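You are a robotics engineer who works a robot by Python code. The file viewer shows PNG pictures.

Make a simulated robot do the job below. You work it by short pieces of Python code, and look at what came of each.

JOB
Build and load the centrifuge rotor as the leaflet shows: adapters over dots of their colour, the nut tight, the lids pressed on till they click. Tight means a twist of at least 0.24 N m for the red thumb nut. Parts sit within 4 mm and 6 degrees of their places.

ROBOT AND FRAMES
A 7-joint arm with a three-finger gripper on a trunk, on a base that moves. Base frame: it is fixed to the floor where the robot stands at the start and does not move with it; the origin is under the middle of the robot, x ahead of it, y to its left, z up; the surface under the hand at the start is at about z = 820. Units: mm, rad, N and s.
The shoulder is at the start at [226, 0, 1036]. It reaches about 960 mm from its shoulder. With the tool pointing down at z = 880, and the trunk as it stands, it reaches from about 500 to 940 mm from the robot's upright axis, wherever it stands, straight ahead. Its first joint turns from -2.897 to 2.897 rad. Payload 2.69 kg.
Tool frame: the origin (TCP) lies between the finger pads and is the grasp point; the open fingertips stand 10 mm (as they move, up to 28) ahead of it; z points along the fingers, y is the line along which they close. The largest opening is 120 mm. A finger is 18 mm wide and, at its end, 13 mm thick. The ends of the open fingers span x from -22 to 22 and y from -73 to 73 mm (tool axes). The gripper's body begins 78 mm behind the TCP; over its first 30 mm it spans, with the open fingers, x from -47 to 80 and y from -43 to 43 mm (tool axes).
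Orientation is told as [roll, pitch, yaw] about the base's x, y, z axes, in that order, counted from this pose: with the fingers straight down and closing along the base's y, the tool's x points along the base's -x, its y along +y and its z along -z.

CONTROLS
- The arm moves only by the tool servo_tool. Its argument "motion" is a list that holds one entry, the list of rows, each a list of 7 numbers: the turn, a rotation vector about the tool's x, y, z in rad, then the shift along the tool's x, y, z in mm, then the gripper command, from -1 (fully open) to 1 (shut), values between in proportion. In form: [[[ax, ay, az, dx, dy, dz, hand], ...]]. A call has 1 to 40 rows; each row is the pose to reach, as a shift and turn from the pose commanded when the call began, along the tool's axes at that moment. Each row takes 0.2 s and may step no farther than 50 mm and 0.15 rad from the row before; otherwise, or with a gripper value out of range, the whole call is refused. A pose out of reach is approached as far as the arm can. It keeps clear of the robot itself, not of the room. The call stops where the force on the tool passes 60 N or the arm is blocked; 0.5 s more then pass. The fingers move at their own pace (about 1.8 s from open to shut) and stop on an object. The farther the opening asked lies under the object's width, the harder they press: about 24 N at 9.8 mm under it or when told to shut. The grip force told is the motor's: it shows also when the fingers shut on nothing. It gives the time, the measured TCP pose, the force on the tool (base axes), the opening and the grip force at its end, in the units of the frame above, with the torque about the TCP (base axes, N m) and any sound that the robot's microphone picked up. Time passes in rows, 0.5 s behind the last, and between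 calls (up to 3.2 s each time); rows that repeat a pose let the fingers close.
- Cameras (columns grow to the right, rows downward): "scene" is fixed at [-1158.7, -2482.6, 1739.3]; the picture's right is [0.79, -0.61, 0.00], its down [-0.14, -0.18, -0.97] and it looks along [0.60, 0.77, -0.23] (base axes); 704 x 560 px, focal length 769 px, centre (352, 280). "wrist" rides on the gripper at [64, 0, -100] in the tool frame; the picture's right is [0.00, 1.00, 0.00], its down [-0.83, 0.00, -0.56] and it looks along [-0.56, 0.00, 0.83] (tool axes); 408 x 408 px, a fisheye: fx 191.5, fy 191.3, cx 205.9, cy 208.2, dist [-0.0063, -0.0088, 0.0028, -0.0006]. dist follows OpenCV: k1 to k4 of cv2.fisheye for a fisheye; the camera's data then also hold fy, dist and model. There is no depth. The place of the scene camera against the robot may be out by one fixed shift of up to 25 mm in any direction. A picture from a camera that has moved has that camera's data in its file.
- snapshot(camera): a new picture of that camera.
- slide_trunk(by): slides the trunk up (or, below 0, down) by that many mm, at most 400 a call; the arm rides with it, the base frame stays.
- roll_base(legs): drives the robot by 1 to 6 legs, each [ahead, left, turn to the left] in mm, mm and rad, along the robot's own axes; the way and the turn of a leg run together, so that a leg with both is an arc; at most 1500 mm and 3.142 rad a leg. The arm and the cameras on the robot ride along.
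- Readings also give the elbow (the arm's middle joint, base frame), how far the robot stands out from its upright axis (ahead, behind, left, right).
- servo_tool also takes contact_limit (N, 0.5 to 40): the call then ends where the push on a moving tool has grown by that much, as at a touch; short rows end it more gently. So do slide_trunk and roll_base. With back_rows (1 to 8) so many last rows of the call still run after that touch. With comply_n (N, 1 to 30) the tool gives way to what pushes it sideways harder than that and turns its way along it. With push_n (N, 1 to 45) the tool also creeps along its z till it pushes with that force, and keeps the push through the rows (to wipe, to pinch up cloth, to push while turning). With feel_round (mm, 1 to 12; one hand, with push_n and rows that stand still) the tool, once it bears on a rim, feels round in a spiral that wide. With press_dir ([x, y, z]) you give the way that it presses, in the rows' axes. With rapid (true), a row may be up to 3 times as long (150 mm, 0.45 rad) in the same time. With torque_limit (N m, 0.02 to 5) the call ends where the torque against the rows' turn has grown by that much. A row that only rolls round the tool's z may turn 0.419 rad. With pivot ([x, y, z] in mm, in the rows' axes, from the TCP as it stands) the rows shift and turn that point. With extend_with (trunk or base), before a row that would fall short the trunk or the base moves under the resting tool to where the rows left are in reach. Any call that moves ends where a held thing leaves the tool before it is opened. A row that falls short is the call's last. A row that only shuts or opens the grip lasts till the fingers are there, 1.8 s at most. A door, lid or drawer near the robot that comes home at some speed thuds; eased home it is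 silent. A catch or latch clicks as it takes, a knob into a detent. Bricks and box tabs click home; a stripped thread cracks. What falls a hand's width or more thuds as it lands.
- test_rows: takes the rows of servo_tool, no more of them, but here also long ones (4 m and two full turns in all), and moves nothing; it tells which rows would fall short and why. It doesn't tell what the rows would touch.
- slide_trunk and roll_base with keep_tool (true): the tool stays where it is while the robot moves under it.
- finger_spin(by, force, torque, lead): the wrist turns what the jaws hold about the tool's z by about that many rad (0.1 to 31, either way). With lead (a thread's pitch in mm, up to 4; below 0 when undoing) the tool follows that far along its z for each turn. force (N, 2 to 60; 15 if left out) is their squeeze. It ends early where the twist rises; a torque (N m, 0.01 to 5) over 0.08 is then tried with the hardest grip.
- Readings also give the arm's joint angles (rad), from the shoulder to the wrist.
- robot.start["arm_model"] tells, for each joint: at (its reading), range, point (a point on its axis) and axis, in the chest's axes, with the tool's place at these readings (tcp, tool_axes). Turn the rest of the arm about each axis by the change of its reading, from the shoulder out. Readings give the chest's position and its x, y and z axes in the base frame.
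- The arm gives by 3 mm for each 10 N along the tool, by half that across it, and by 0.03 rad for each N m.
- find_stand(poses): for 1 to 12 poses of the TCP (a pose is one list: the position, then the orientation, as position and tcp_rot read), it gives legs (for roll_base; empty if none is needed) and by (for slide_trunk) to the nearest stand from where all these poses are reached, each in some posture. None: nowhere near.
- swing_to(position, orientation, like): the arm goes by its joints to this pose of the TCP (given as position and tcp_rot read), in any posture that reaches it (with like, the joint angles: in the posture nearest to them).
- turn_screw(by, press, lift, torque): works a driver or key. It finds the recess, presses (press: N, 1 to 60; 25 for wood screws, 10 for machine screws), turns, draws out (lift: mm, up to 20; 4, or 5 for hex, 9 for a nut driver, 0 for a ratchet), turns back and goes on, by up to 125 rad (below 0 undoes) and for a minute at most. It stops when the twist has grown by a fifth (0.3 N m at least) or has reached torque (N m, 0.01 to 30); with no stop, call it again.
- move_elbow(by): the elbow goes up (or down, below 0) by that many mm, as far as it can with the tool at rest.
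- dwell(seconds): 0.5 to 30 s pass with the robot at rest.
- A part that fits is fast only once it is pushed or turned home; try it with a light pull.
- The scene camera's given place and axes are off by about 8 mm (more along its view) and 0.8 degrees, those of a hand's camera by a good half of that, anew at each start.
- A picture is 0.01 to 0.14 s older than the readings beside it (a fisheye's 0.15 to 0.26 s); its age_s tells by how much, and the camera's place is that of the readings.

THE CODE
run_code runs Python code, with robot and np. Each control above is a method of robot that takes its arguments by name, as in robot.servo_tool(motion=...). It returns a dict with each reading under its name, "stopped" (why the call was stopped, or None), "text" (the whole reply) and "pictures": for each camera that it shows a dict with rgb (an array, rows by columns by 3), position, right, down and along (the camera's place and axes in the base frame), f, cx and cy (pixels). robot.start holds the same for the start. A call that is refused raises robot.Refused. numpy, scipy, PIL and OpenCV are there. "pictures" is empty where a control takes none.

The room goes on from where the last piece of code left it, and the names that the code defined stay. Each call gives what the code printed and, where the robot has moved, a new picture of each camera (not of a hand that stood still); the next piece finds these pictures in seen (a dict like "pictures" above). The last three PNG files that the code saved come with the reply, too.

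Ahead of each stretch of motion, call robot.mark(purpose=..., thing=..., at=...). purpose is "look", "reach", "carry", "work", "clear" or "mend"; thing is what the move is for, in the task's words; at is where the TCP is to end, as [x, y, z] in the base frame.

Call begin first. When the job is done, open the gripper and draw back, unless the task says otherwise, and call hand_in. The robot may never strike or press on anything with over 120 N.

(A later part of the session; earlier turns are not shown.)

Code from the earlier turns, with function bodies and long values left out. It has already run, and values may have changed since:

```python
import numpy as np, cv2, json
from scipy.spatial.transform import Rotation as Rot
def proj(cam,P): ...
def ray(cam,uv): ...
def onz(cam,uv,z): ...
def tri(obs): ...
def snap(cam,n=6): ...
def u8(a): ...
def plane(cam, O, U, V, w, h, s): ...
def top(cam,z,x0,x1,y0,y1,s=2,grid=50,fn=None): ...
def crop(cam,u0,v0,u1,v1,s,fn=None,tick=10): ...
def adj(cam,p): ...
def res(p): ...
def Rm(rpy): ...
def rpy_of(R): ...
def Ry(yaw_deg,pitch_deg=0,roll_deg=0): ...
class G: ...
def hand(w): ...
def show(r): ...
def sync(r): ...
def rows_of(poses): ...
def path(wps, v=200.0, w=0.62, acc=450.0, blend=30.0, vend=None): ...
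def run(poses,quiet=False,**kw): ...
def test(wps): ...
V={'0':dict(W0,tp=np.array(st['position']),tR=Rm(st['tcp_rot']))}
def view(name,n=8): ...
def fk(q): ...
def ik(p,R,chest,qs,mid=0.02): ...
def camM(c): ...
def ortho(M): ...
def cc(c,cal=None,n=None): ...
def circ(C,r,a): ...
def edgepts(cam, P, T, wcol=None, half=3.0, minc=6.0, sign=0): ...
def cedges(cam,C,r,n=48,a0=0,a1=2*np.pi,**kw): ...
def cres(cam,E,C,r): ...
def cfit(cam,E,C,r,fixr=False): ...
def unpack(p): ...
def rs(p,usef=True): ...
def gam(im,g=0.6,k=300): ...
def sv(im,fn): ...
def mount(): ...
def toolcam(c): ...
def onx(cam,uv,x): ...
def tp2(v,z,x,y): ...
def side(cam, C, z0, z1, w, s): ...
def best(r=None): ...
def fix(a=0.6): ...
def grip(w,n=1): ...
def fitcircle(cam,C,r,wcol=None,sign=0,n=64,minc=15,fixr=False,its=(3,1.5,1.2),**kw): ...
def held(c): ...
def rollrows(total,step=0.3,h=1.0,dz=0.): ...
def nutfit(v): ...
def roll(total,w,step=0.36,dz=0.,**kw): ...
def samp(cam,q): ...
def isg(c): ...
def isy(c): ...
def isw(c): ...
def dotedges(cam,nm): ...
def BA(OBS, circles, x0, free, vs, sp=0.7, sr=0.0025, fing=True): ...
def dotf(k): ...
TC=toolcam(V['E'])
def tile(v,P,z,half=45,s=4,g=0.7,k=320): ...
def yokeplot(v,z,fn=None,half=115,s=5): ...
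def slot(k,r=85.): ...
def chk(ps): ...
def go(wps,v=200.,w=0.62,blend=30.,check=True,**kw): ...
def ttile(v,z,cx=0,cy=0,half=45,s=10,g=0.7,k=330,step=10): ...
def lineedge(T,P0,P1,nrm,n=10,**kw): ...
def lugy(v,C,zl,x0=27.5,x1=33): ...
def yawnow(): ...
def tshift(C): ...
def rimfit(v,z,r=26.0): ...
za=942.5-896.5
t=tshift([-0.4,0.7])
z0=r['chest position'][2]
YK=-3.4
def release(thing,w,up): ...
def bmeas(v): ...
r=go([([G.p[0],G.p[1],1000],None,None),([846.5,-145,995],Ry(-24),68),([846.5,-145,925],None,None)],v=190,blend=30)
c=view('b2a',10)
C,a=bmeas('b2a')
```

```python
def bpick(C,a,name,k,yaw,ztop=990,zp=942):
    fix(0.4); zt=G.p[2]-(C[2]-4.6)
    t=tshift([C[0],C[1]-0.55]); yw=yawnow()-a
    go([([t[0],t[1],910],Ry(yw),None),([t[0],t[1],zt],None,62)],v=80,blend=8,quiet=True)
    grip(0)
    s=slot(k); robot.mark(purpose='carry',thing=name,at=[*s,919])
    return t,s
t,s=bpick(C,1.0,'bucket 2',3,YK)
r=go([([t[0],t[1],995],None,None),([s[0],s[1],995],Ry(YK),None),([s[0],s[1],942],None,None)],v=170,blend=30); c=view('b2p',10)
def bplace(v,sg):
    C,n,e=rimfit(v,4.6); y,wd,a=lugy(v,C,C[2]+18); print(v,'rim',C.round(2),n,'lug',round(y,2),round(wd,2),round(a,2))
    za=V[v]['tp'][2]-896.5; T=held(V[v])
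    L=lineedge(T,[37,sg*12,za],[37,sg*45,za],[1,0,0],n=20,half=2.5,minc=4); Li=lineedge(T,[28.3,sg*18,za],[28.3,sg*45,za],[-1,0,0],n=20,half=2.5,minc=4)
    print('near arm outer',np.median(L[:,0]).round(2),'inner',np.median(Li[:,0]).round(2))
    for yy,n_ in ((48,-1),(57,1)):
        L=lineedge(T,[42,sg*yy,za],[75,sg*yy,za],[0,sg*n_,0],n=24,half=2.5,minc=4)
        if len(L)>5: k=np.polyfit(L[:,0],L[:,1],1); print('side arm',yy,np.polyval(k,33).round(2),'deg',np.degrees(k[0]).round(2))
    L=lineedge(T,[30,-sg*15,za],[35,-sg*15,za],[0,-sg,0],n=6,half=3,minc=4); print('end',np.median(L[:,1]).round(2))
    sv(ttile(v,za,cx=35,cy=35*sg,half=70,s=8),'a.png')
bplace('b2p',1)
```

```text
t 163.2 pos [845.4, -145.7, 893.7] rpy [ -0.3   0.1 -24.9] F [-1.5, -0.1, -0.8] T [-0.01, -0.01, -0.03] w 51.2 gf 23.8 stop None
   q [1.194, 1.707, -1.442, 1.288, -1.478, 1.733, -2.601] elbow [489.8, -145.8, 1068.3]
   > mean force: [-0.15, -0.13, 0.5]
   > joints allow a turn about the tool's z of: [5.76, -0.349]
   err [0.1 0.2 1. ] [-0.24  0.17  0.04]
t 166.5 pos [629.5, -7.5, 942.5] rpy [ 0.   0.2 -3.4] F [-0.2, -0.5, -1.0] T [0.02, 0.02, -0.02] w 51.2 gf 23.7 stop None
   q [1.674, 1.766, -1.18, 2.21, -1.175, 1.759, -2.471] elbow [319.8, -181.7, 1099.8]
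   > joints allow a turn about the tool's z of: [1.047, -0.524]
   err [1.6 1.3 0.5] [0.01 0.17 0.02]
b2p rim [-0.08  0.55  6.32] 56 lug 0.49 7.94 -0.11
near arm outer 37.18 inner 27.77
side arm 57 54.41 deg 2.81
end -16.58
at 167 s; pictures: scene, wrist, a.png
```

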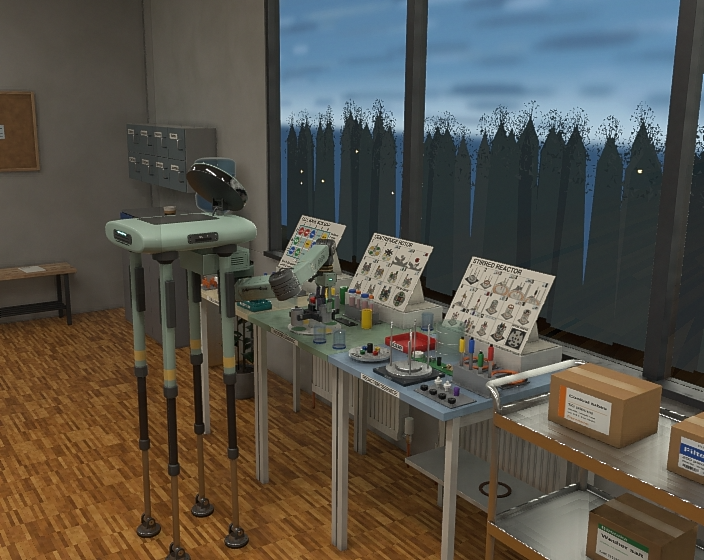

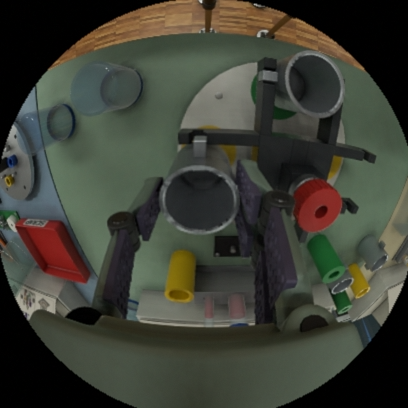

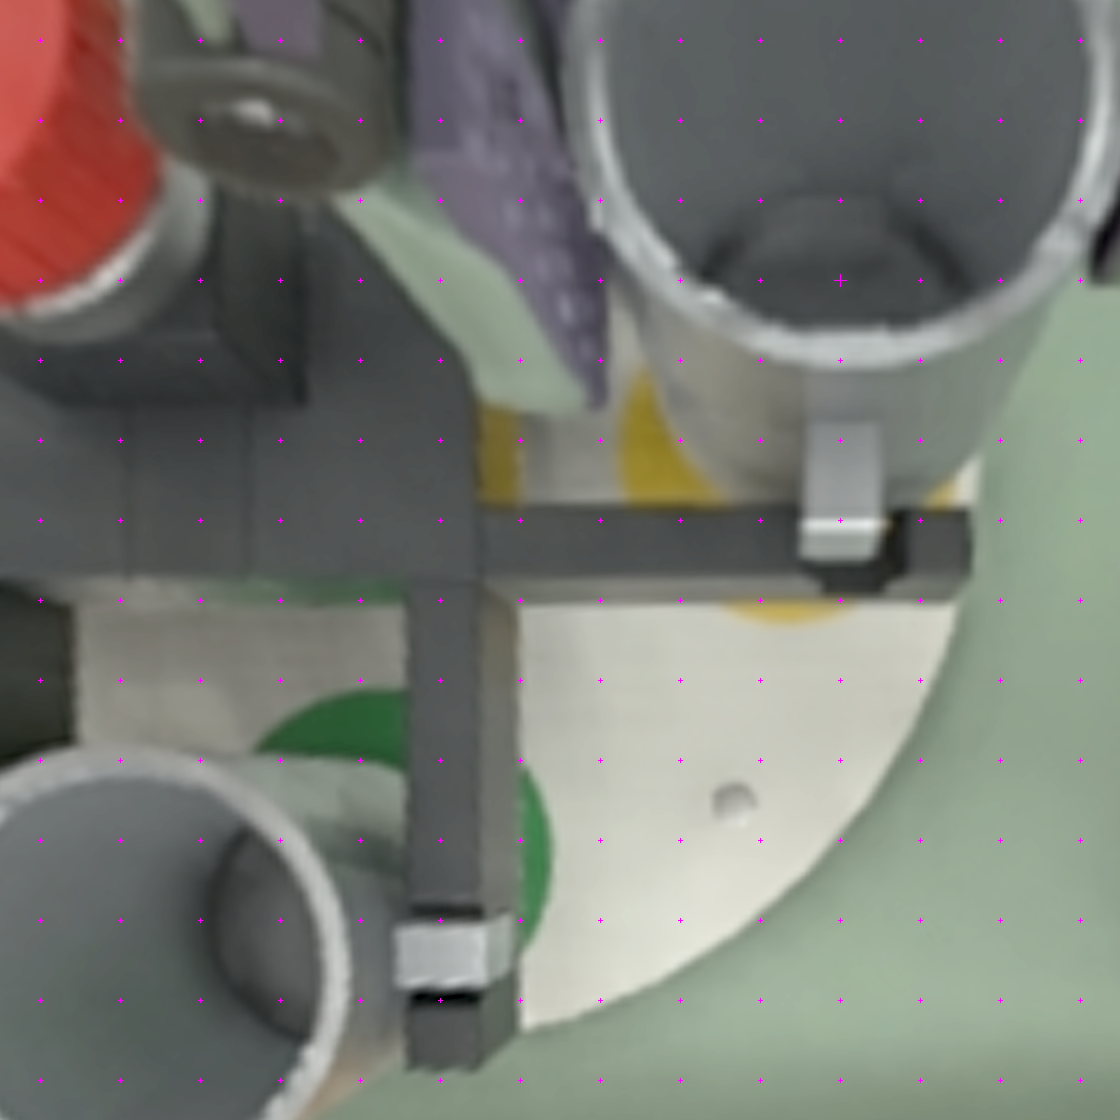

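```python
def binsert(dx,dy,da,name):
    t=tshift([dx,dy]); R=G.R@Rot.from_rotvec([0,0,np.radians(da)]).as_matrix()
    r=go([([t[0],t[1],G.p[2]-4],R,None),([t[0],t[1],915],None,None)],v=24,blend=2,contact_limit=4)
    c=view(name,8); sv(gam(crop(c,130,100,280,250,5,tick=10),0.7,330),'a.png'); return r
r=binsert(-0.2,-2.4,-0.2,'b2s')
```

```text
t 167.9 pos [628.4, -10.3, 929.3] rpy [ 0.   0.1 -3.4] F [0.5, -0.3, -2.1] T [0.02, -0.03, 0.04] w 51.2 gf 23.8 stop stopped in row 5: the force on the tool changed by as much as was asked; the commanded pose now lies on the row's line, as far along as the tool got
   q [1.679, 1.747, -1.203, 2.218, -1.203, 1.751, -2.478] elbow [319.4, -181.7, 1091.1]
   > joints allow a turn about the tool's z of: [1.222, -0.524]
   > stopped in row 5: the force on the tool changed by as much as was asked; the commanded pose now lies on the row's line, as far along as the tool got
   err [0. 0. 0.] [0. 0. 0.]
at 168 s; pictures: scene, wrist, a.png
```

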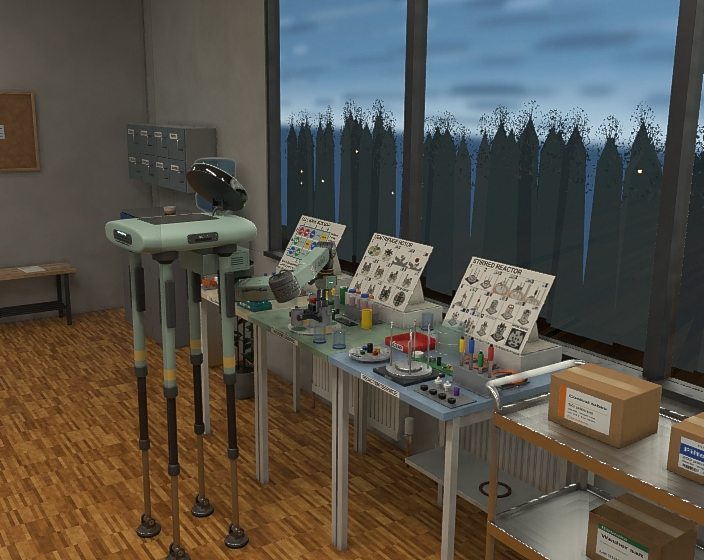

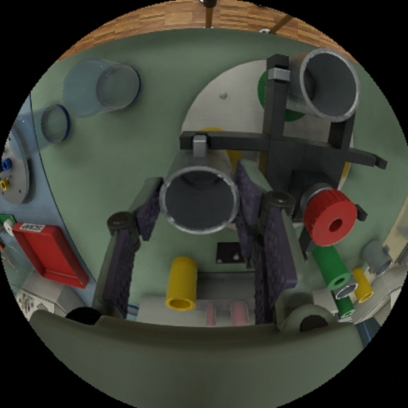

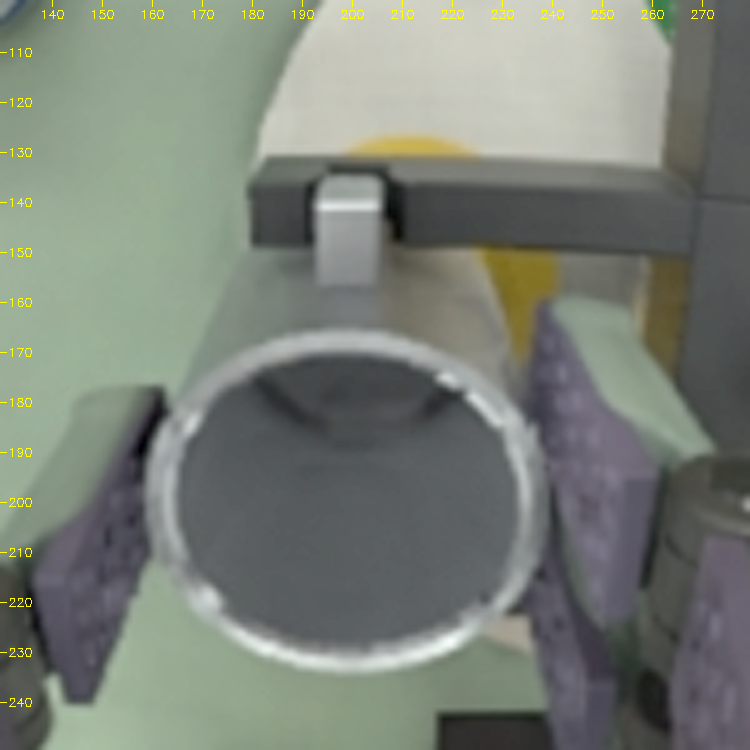

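```python
t=tshift([0,0.7])
r=go([([t[0],t[1],G.p[2]-0.5],None,None),([t[0],t[1],916.5],None,None)],v=20,blend=1,contact_limit=7)
c=view('b2s',8); sv(gam(crop(c,130,100,280,250,5,tick=10),0.7,330),'a.png')
```

```text
t 169.6 pos [629.7, -9.5, 919.9] rpy [-0.1  0.2 -3.4] F [0.1, 0.5, -1.1] T [0.02, -0.06, -0.02] w 51.2 gf 23.5 stop stopped in row 4: the force on the tool changed by as much as was asked; the commanded pose now lies on the row's line, as far along as the tool got
   q [1.679, 1.735, -1.225, 2.229, -1.225, 1.738, -2.473] elbow [318.8, -184.5, 1085.7]
   > joints allow a turn about the tool's z of: [1.396, -0.524]
   > stopped in row 4: the force on the tool changed by as much as was asked; the commanded pose now lies on the row's line, as far along as the tool got
   err [0. 0. 0.] [0. 0. 0.]
at 170 s; pictures: scene, wrist, a.png
```

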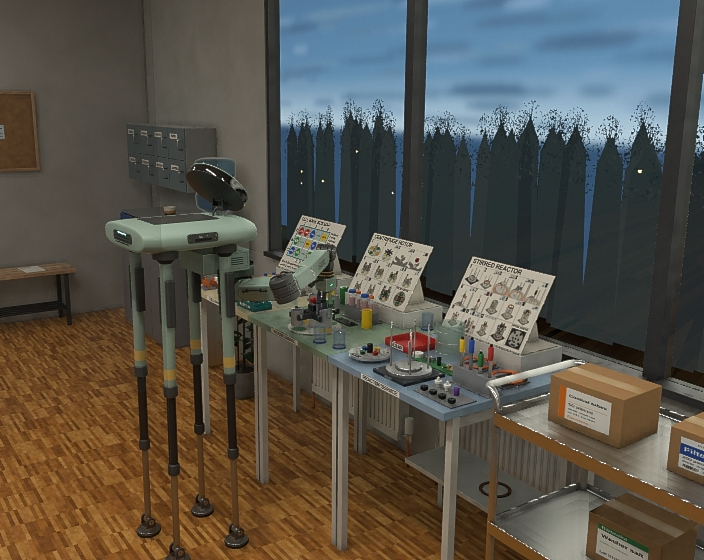

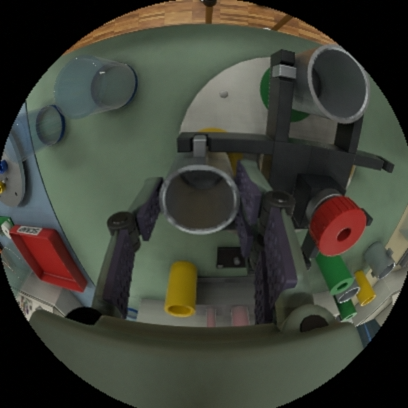

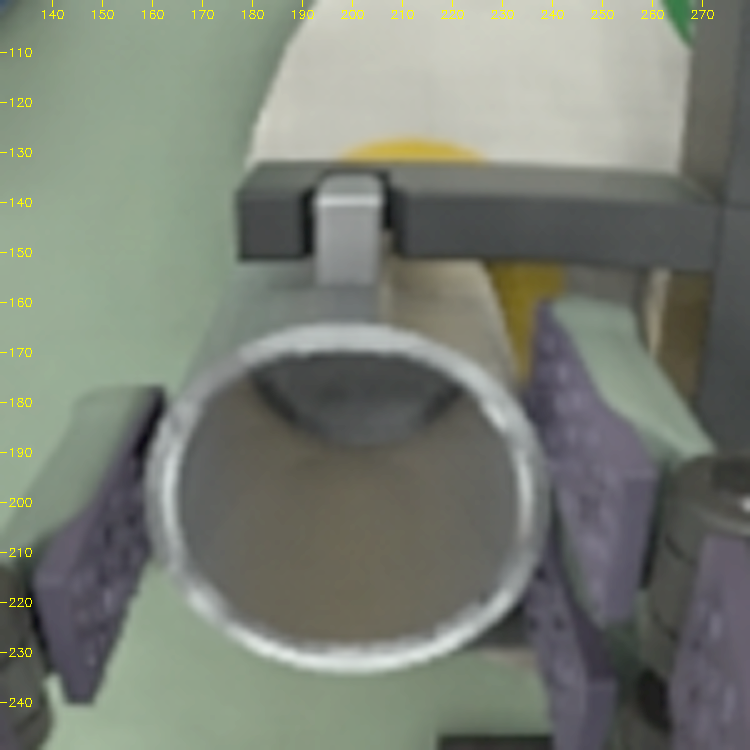

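```python
release('bucket 2',64,1000)
robot.mark(purpose='reach',thing='bucket 3',at=[865.5,256,891])
r=go([([G.p[0],G.p[1],1005],None,None),([800,230,1005],Ry(2),66),([865.5,256,985],None,None),([865.5,256,925],None,None)],v=190,blend=25); c=view('b4a',10)
C,a=bmeas('b4a'); sv(ttile('b4a',C[2]+18),'a.png')
```

```text
t 174.2 pos [864.3, 257.4, 925.2] rpy [-0.1 -0.3  2.3] F [-0.2, 0.3, 0.4] T [-0.01, 0.02, 0.01] w 66.4 gf 0.1 stop None
   q [0.653, 1.881, -1.51, 1.562, -1.267, 1.628, -2.255] elbow [616.8, -10.8, 1129.2]
   > joints allow a turn about the tool's z of: [5.236, -0.698]
   err [-1.2  1.4  0.2] [-0.04 -0.35  0.35]
b4a rim [-1.63 -0.33 39.2 ] 51 0.11 lug 0.15 7.62 0.9
at 174 s; pictures: scene, wrist, a.png
```

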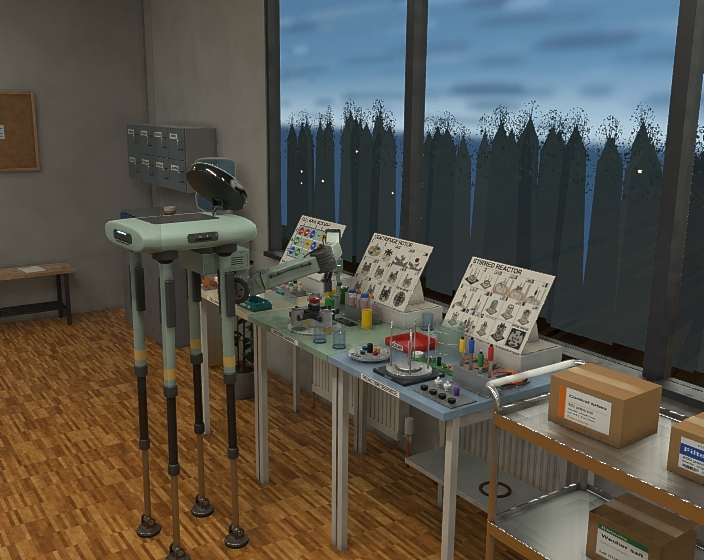

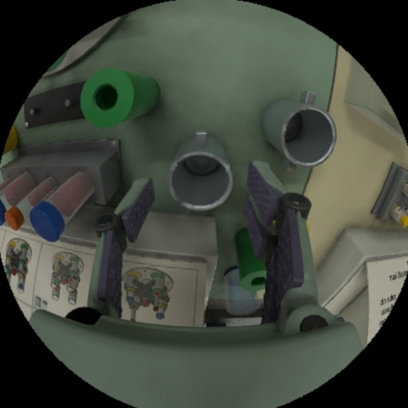

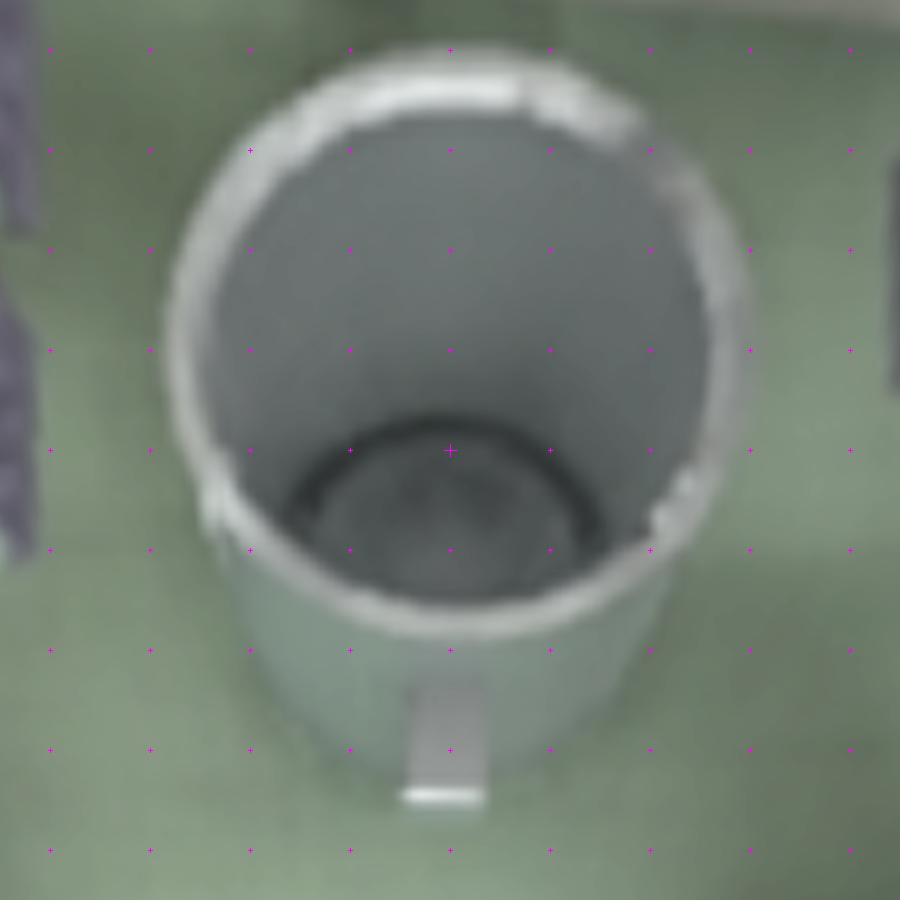

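```python
CTR=np.array([634.0,76.2])
t,s=bpick(C,1.0,'bucket 3',0,YK-90)
R=Ry(YK-90); s=s-(R@[0,0.55,0])[:2]
r=go([([t[0],t[1],998],None,None),([s[0],s[1],998],R,None),([s[0],s[1],942],None,None)],v=170,blend=28); c=view('b4p',10)
bplace('b4p',-1)
```

```text
t 176.6 pos [865.7, 254.6, 893.3] rpy [-0.1 -0.1  1. ] F [0.6, -0.8, 0.2] T [0.0, -0.01, 0.0] w 51.1 gf 23.9 stop None
   q [0.656, 1.857, -1.564, 1.581, -1.285, 1.573, -2.238] elbow [620.7, -13.8, 1114.1]
   > mean force: [0.13, 0.02, -0.16]
   > joints allow a turn about the tool's z of: [5.236, -0.698]
   err [-0.8 -1.2  2.9] [-0.06 -0.12 -0.1 ]
t 181.2 pos [717.1, 70.2, 943.6] rpy [ -0.2   0.1 -93.2] F [-0.5, -1.6, -1.6] T [0.01, 0.0, 0.02] w 51.1 gf 23.6 stop None
   q [1.347, 1.908, -1.318, 2.039, -1.154, 1.635, -0.768] elbow [433.8, -152.4, 1139.6]
   > joints allow a turn about the tool's z of: [0.524, -2.269]
   err [-1.2 -1.   1.6] [0.07 0.23 0.24]
b4p rim [-0.01  0.64  4.7 ] 56 lug 0.38 8.05 -0.5
near arm outer 38.15 inner 30.07
side arm 48 -47.21 deg 0.05
side arm 57 -54.99 deg -1.05
end 16.5
at 181 s; pictures: scene, wrist, a.png
```

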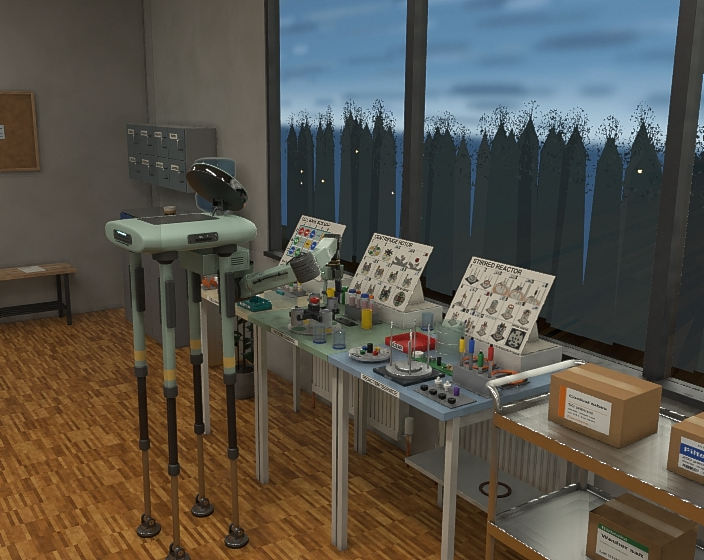

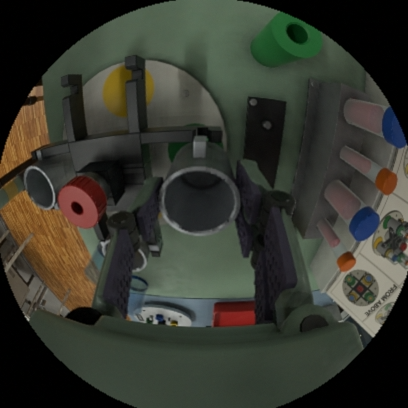

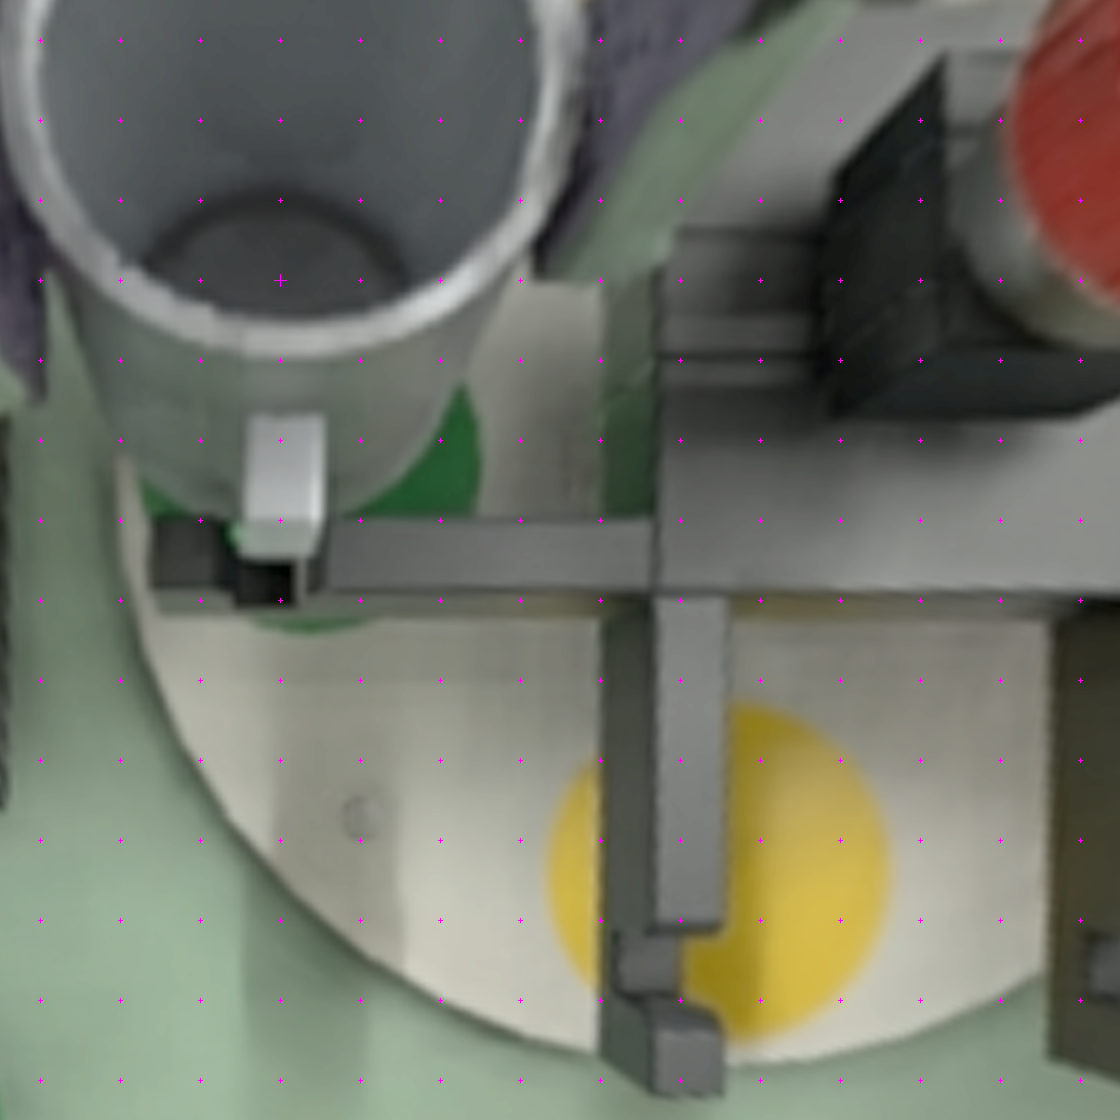

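```python
def binsert(dx,dy,da,name):
    t=tshift([dx,dy]); R=G.R@Rot.from_rotvec([0,0,np.radians(da)]).as_matrix()
    r=go([([t[0],t[1],G.p[2]-4],R,None),([t[0],t[1],913.5],None,None)],v=24,blend=2,contact_limit=6)
    c=view(name,8); sv(gam(crop(c,130,100,280,250,5,tick=10),0.7,330),'a.png'); return r
r=binsert(1.6,0.5,0.9,'b4s')
```

```text
t 183.3 pos [717.9, 71.9, 918.9] rpy [  0.1  -0.1 -94. ] F [0.2, 0.7, 0.1] T [0.02, 0.02, -0.01] w 51.1 gf 23.5 stop stopped in row 7: the force on the tool changed by as much as was asked; the commanded pose now lies on the row's line, as far along as the tool got
   q [1.342, 1.885, -1.363, 2.072, -1.199, 1.595, -0.735] elbow [436.7, -155.4, 1132.1]
   > joints allow a turn about the tool's z of: [0.873, -2.269]
   > stopped in row 7: the force on the tool changed by as much as was asked; the commanded pose now lies on the row's line, as far along as the tool got
   err [0. 0. 0.] [0. 0. 0.]
at 183 s; pictures: scene, wrist, a.png
```

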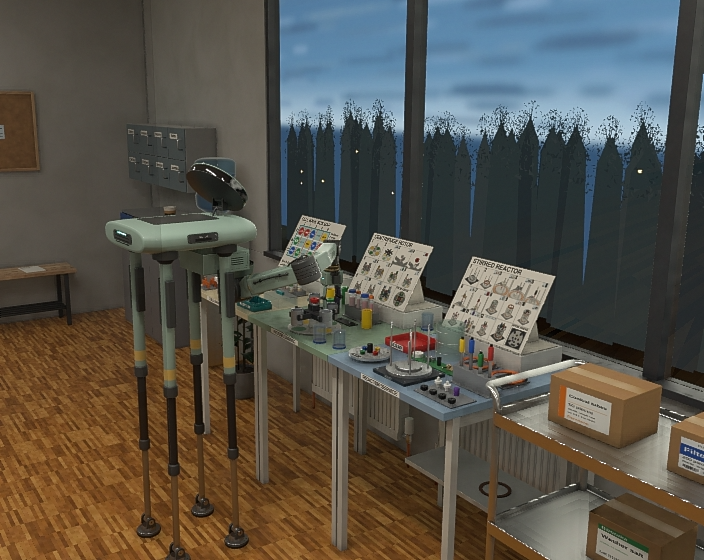

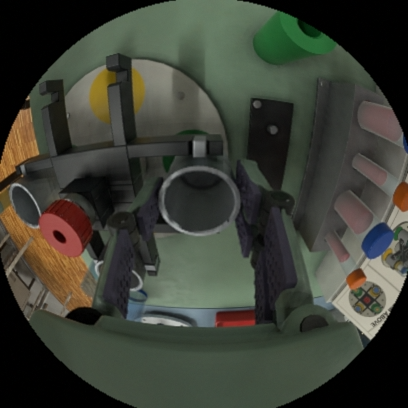

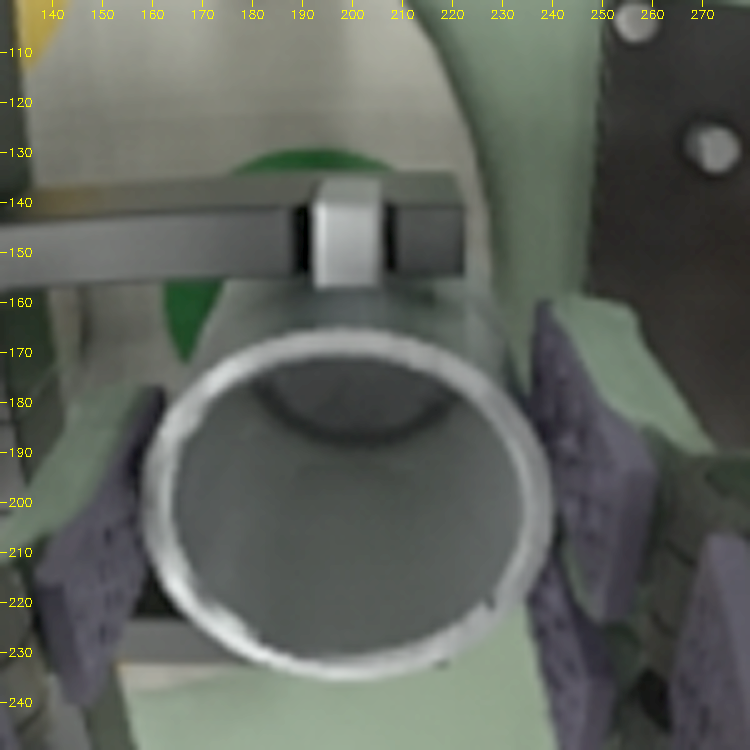

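```python
release('bucket 3',64,985)
robot.mark(purpose='reach',thing='bucket 4',at=[818,340.5,891])
r=go([([G.p[0],G.p[1],990],None,None),([818,340.5,985],Ry(-6),66),([818,340.5,925],None,None)],v=190,blend=28); c=view('b3a',10)
C,a=bmeas('b3a'); sv(ttile('b3a',C[2]+18),'a.png')
```

```text
t 188.1 pos [821.1, 339.6, 925.7] rpy [-0.1  0.  -6.1] F [-0.3, 0.5, 0.3] T [-0.01, 0.02, 0.03] w 65.8 gf 0.0 stop None
   q [0.515, 1.799, -1.407, 1.639, -1.326, 1.716, -1.874] elbow [644.7, 27.6, 1101.7]
   > joints allow a turn about the tool's z of: [4.887, -1.047]
   err [ 3.1 -0.9  0.7] [-0.06  0.01 -0.13]
b3a rim [ 1.43 -0.55 38.8 ] 53 0.15 lug -1.72 7.47 -2.22
at 188 s; pictures: scene, wrist, a.png
```

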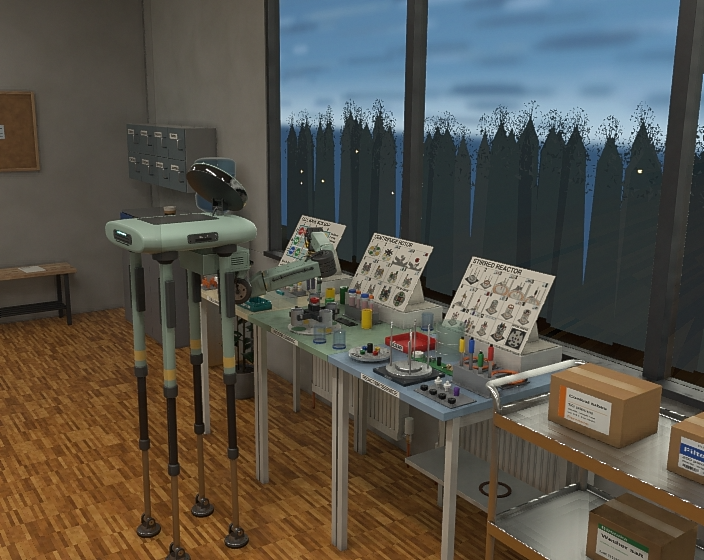

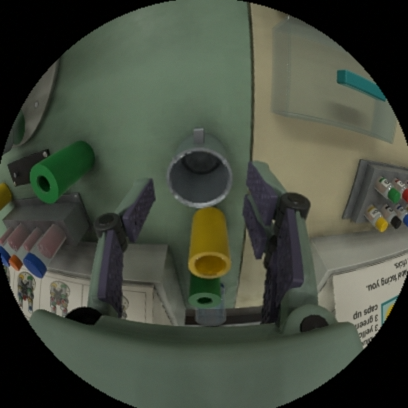

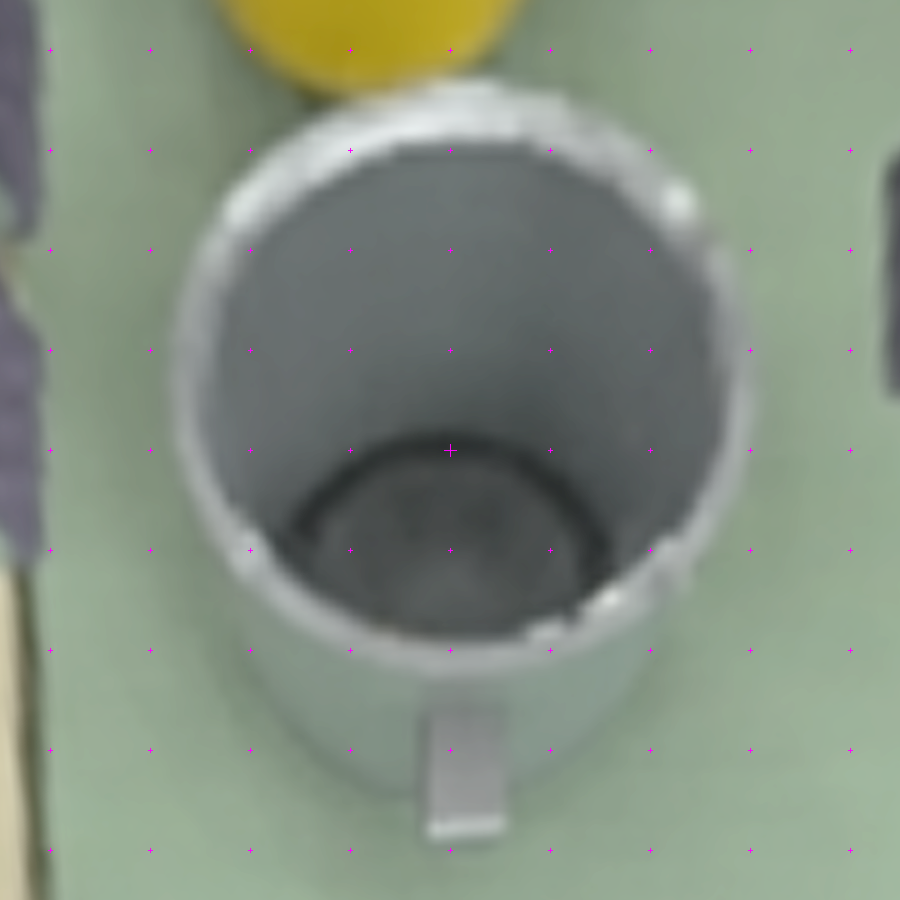

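```python
t,s=bpick(C,-2.0,'bucket 4',1,YK)
R=Ry(YK); s=s-(R@[0,0.55,0])[:2]
r=go([([t[0],t[1],992],None,None),([s[0],s[1],992],R,None),([s[0],s[1],942],None,None)],v=170,blend=25); c=view('b3p',10)
bplace('b3p',-1)
```

```text
t 190.4 pos [817.0, 340.1, 890.6] rpy [-0.2  0.2 -4.2] F [0.0, 0.0, -0.3] T [-0.01, -0.02, 0.0] w 51.3 gf 23.7 stop None
   q [0.527, 1.754, -1.449, 1.684, -1.372, 1.67, -1.89] elbow [647.0, 22.0, 1082.8]
   > mean force: [0.08, 0.02, 0.01]
   > joints allow a turn about the tool's z of: [5.061, -1.047]
   err [-0.7  0.8 -0.4] [-0.16  0.18 -0.18]
t 193.8 pos [637.3, 160.8, 941.7] rpy [ 0.1  0.1 -3.7] F [0.6, 0.5, -2.2] T [0.0, 0.01, 0.01] w 51.5 gf 23.0 stop None
   q [1.265, 1.819, -1.15, 2.325, -1.101, 1.689, -1.937] elbow [463.1, -149.3, 1116.4]
   > joints allow a turn about the tool's z of: [0.873, -1.222]
   err [-1.7  0.3 -0.3] [ 0.12  0.05 -0.32]
b3p rim [-0.39  0.54  3.9 ] 62 lug -0.19 8.02 -1.38
near arm outer 35.97 inner 26.58
side arm 48 -48.56 deg -0.29
side arm 57 -57.56 deg 0.38
end 14.18
at 194 s; pictures: scene, wrist, a.png
```

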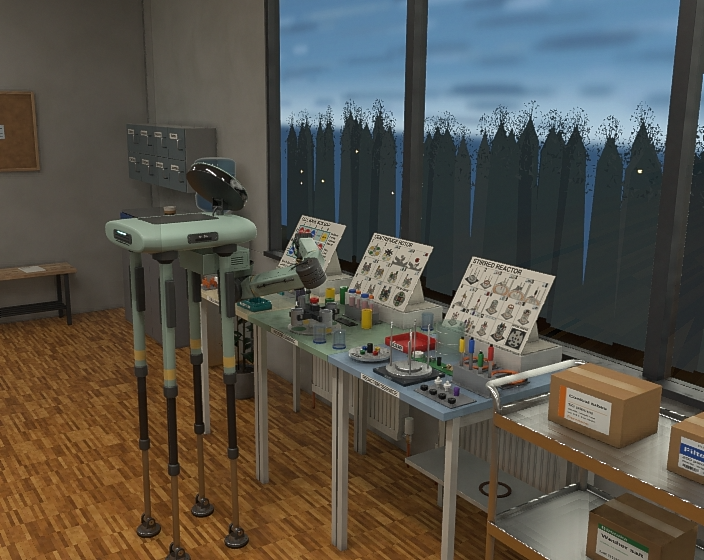

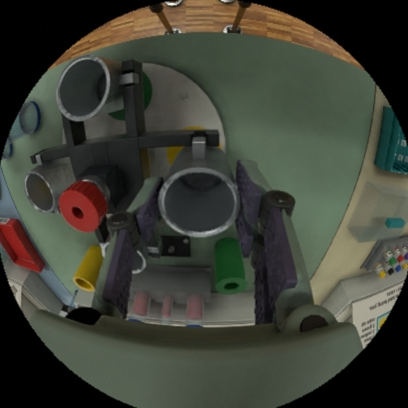

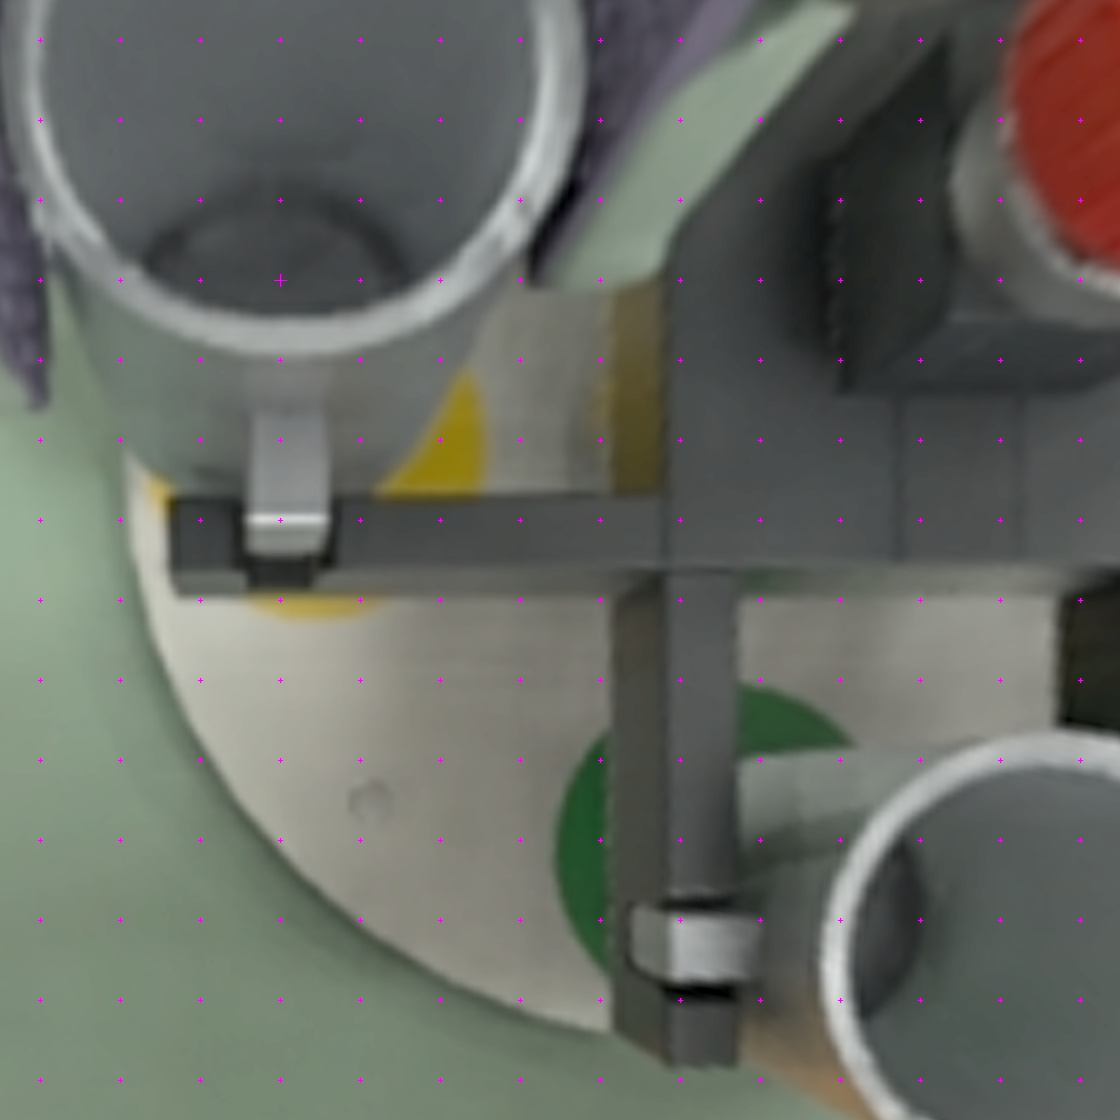

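```python
r=binsert(-1.0,-1.0,1.1,'b3s')
```

```text
t 195.8 pos [639.8, 159.6, 918.5] rpy [ 0.1 -0.1 -4.8] F [-0.1, -0.4, 0.7] T [-0.03, -0.02, -0.01] w 51.5 gf 22.6 stop stopped in row 7: the force on the tool changed by as much as was asked; the commanded pose now lies on the row's line, as far along as the tool got
   q [1.267, 1.792, -1.208, 2.351, -1.159, 1.66, -1.918] elbow [461.1, -154.2, 1108.8]
   > joints allow a turn about the tool's z of: [1.222, -1.222]
   > stopped in row 7: the force on the tool changed by as much as was asked; the commanded pose now lies on the row's line, as far along as the tool got
   err [0. 0. 0.] [0. 0. 0.]
at 196 s; pictures: scene, wrist, a.png
```

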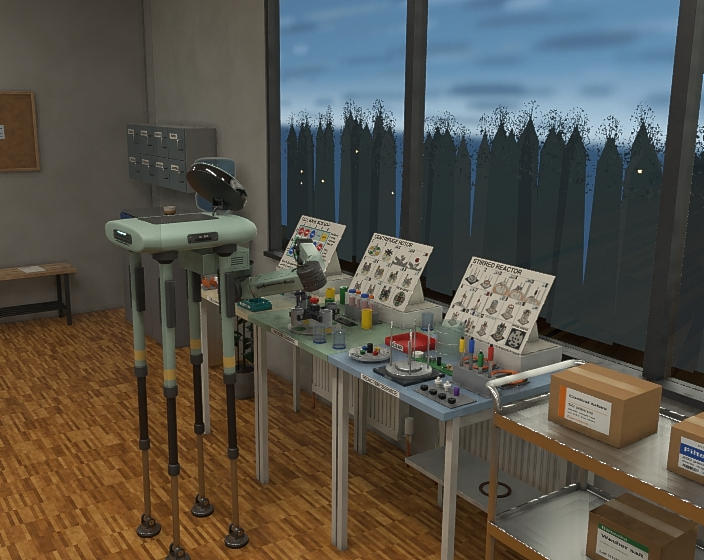

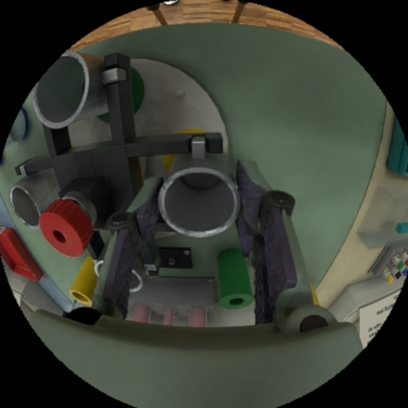

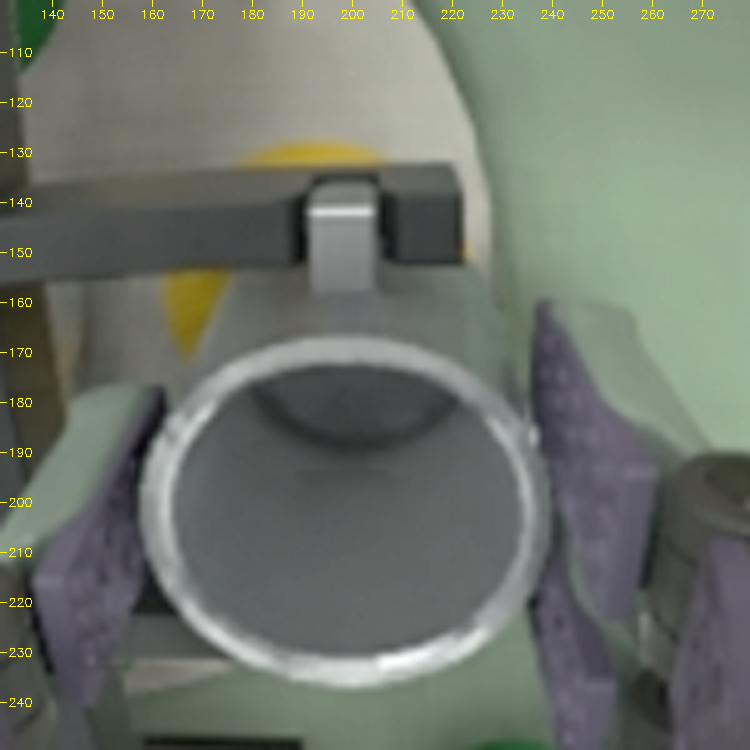

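```python
AD={'y1':(813,-55),'y2':(910,340),'g1':(798,191),'g2':(990,330)}
rows=[np.hstack([tile(v,AD[b],900) for v in vv]) for b,vv in (('y1',['0','A','I','b2a']),('y2',['A','D','I','b3a']),('g1',['A','D','I','b4a']),('g2',['A','D','I','b3a']))]
sv(np.vstack(rows),'a.png')
TU={'o1':(873,-10),'t1':(876,42),'o2':(879,92),'t2':(882,143)}
rows=[np.hstack([tile(v,TU[b],943) for v in vv]) for b,vv in (('o1',['0','A','b2a','b4p']),('t1',['0','A','G','b4p']),('o2',['A','D','G','b4p']),('t2',['D','C','b4a','b3a']))]
sv(np.vstack(rows),'b.png')
```

```text
at 196 s; pictures: a.png, b.png
```

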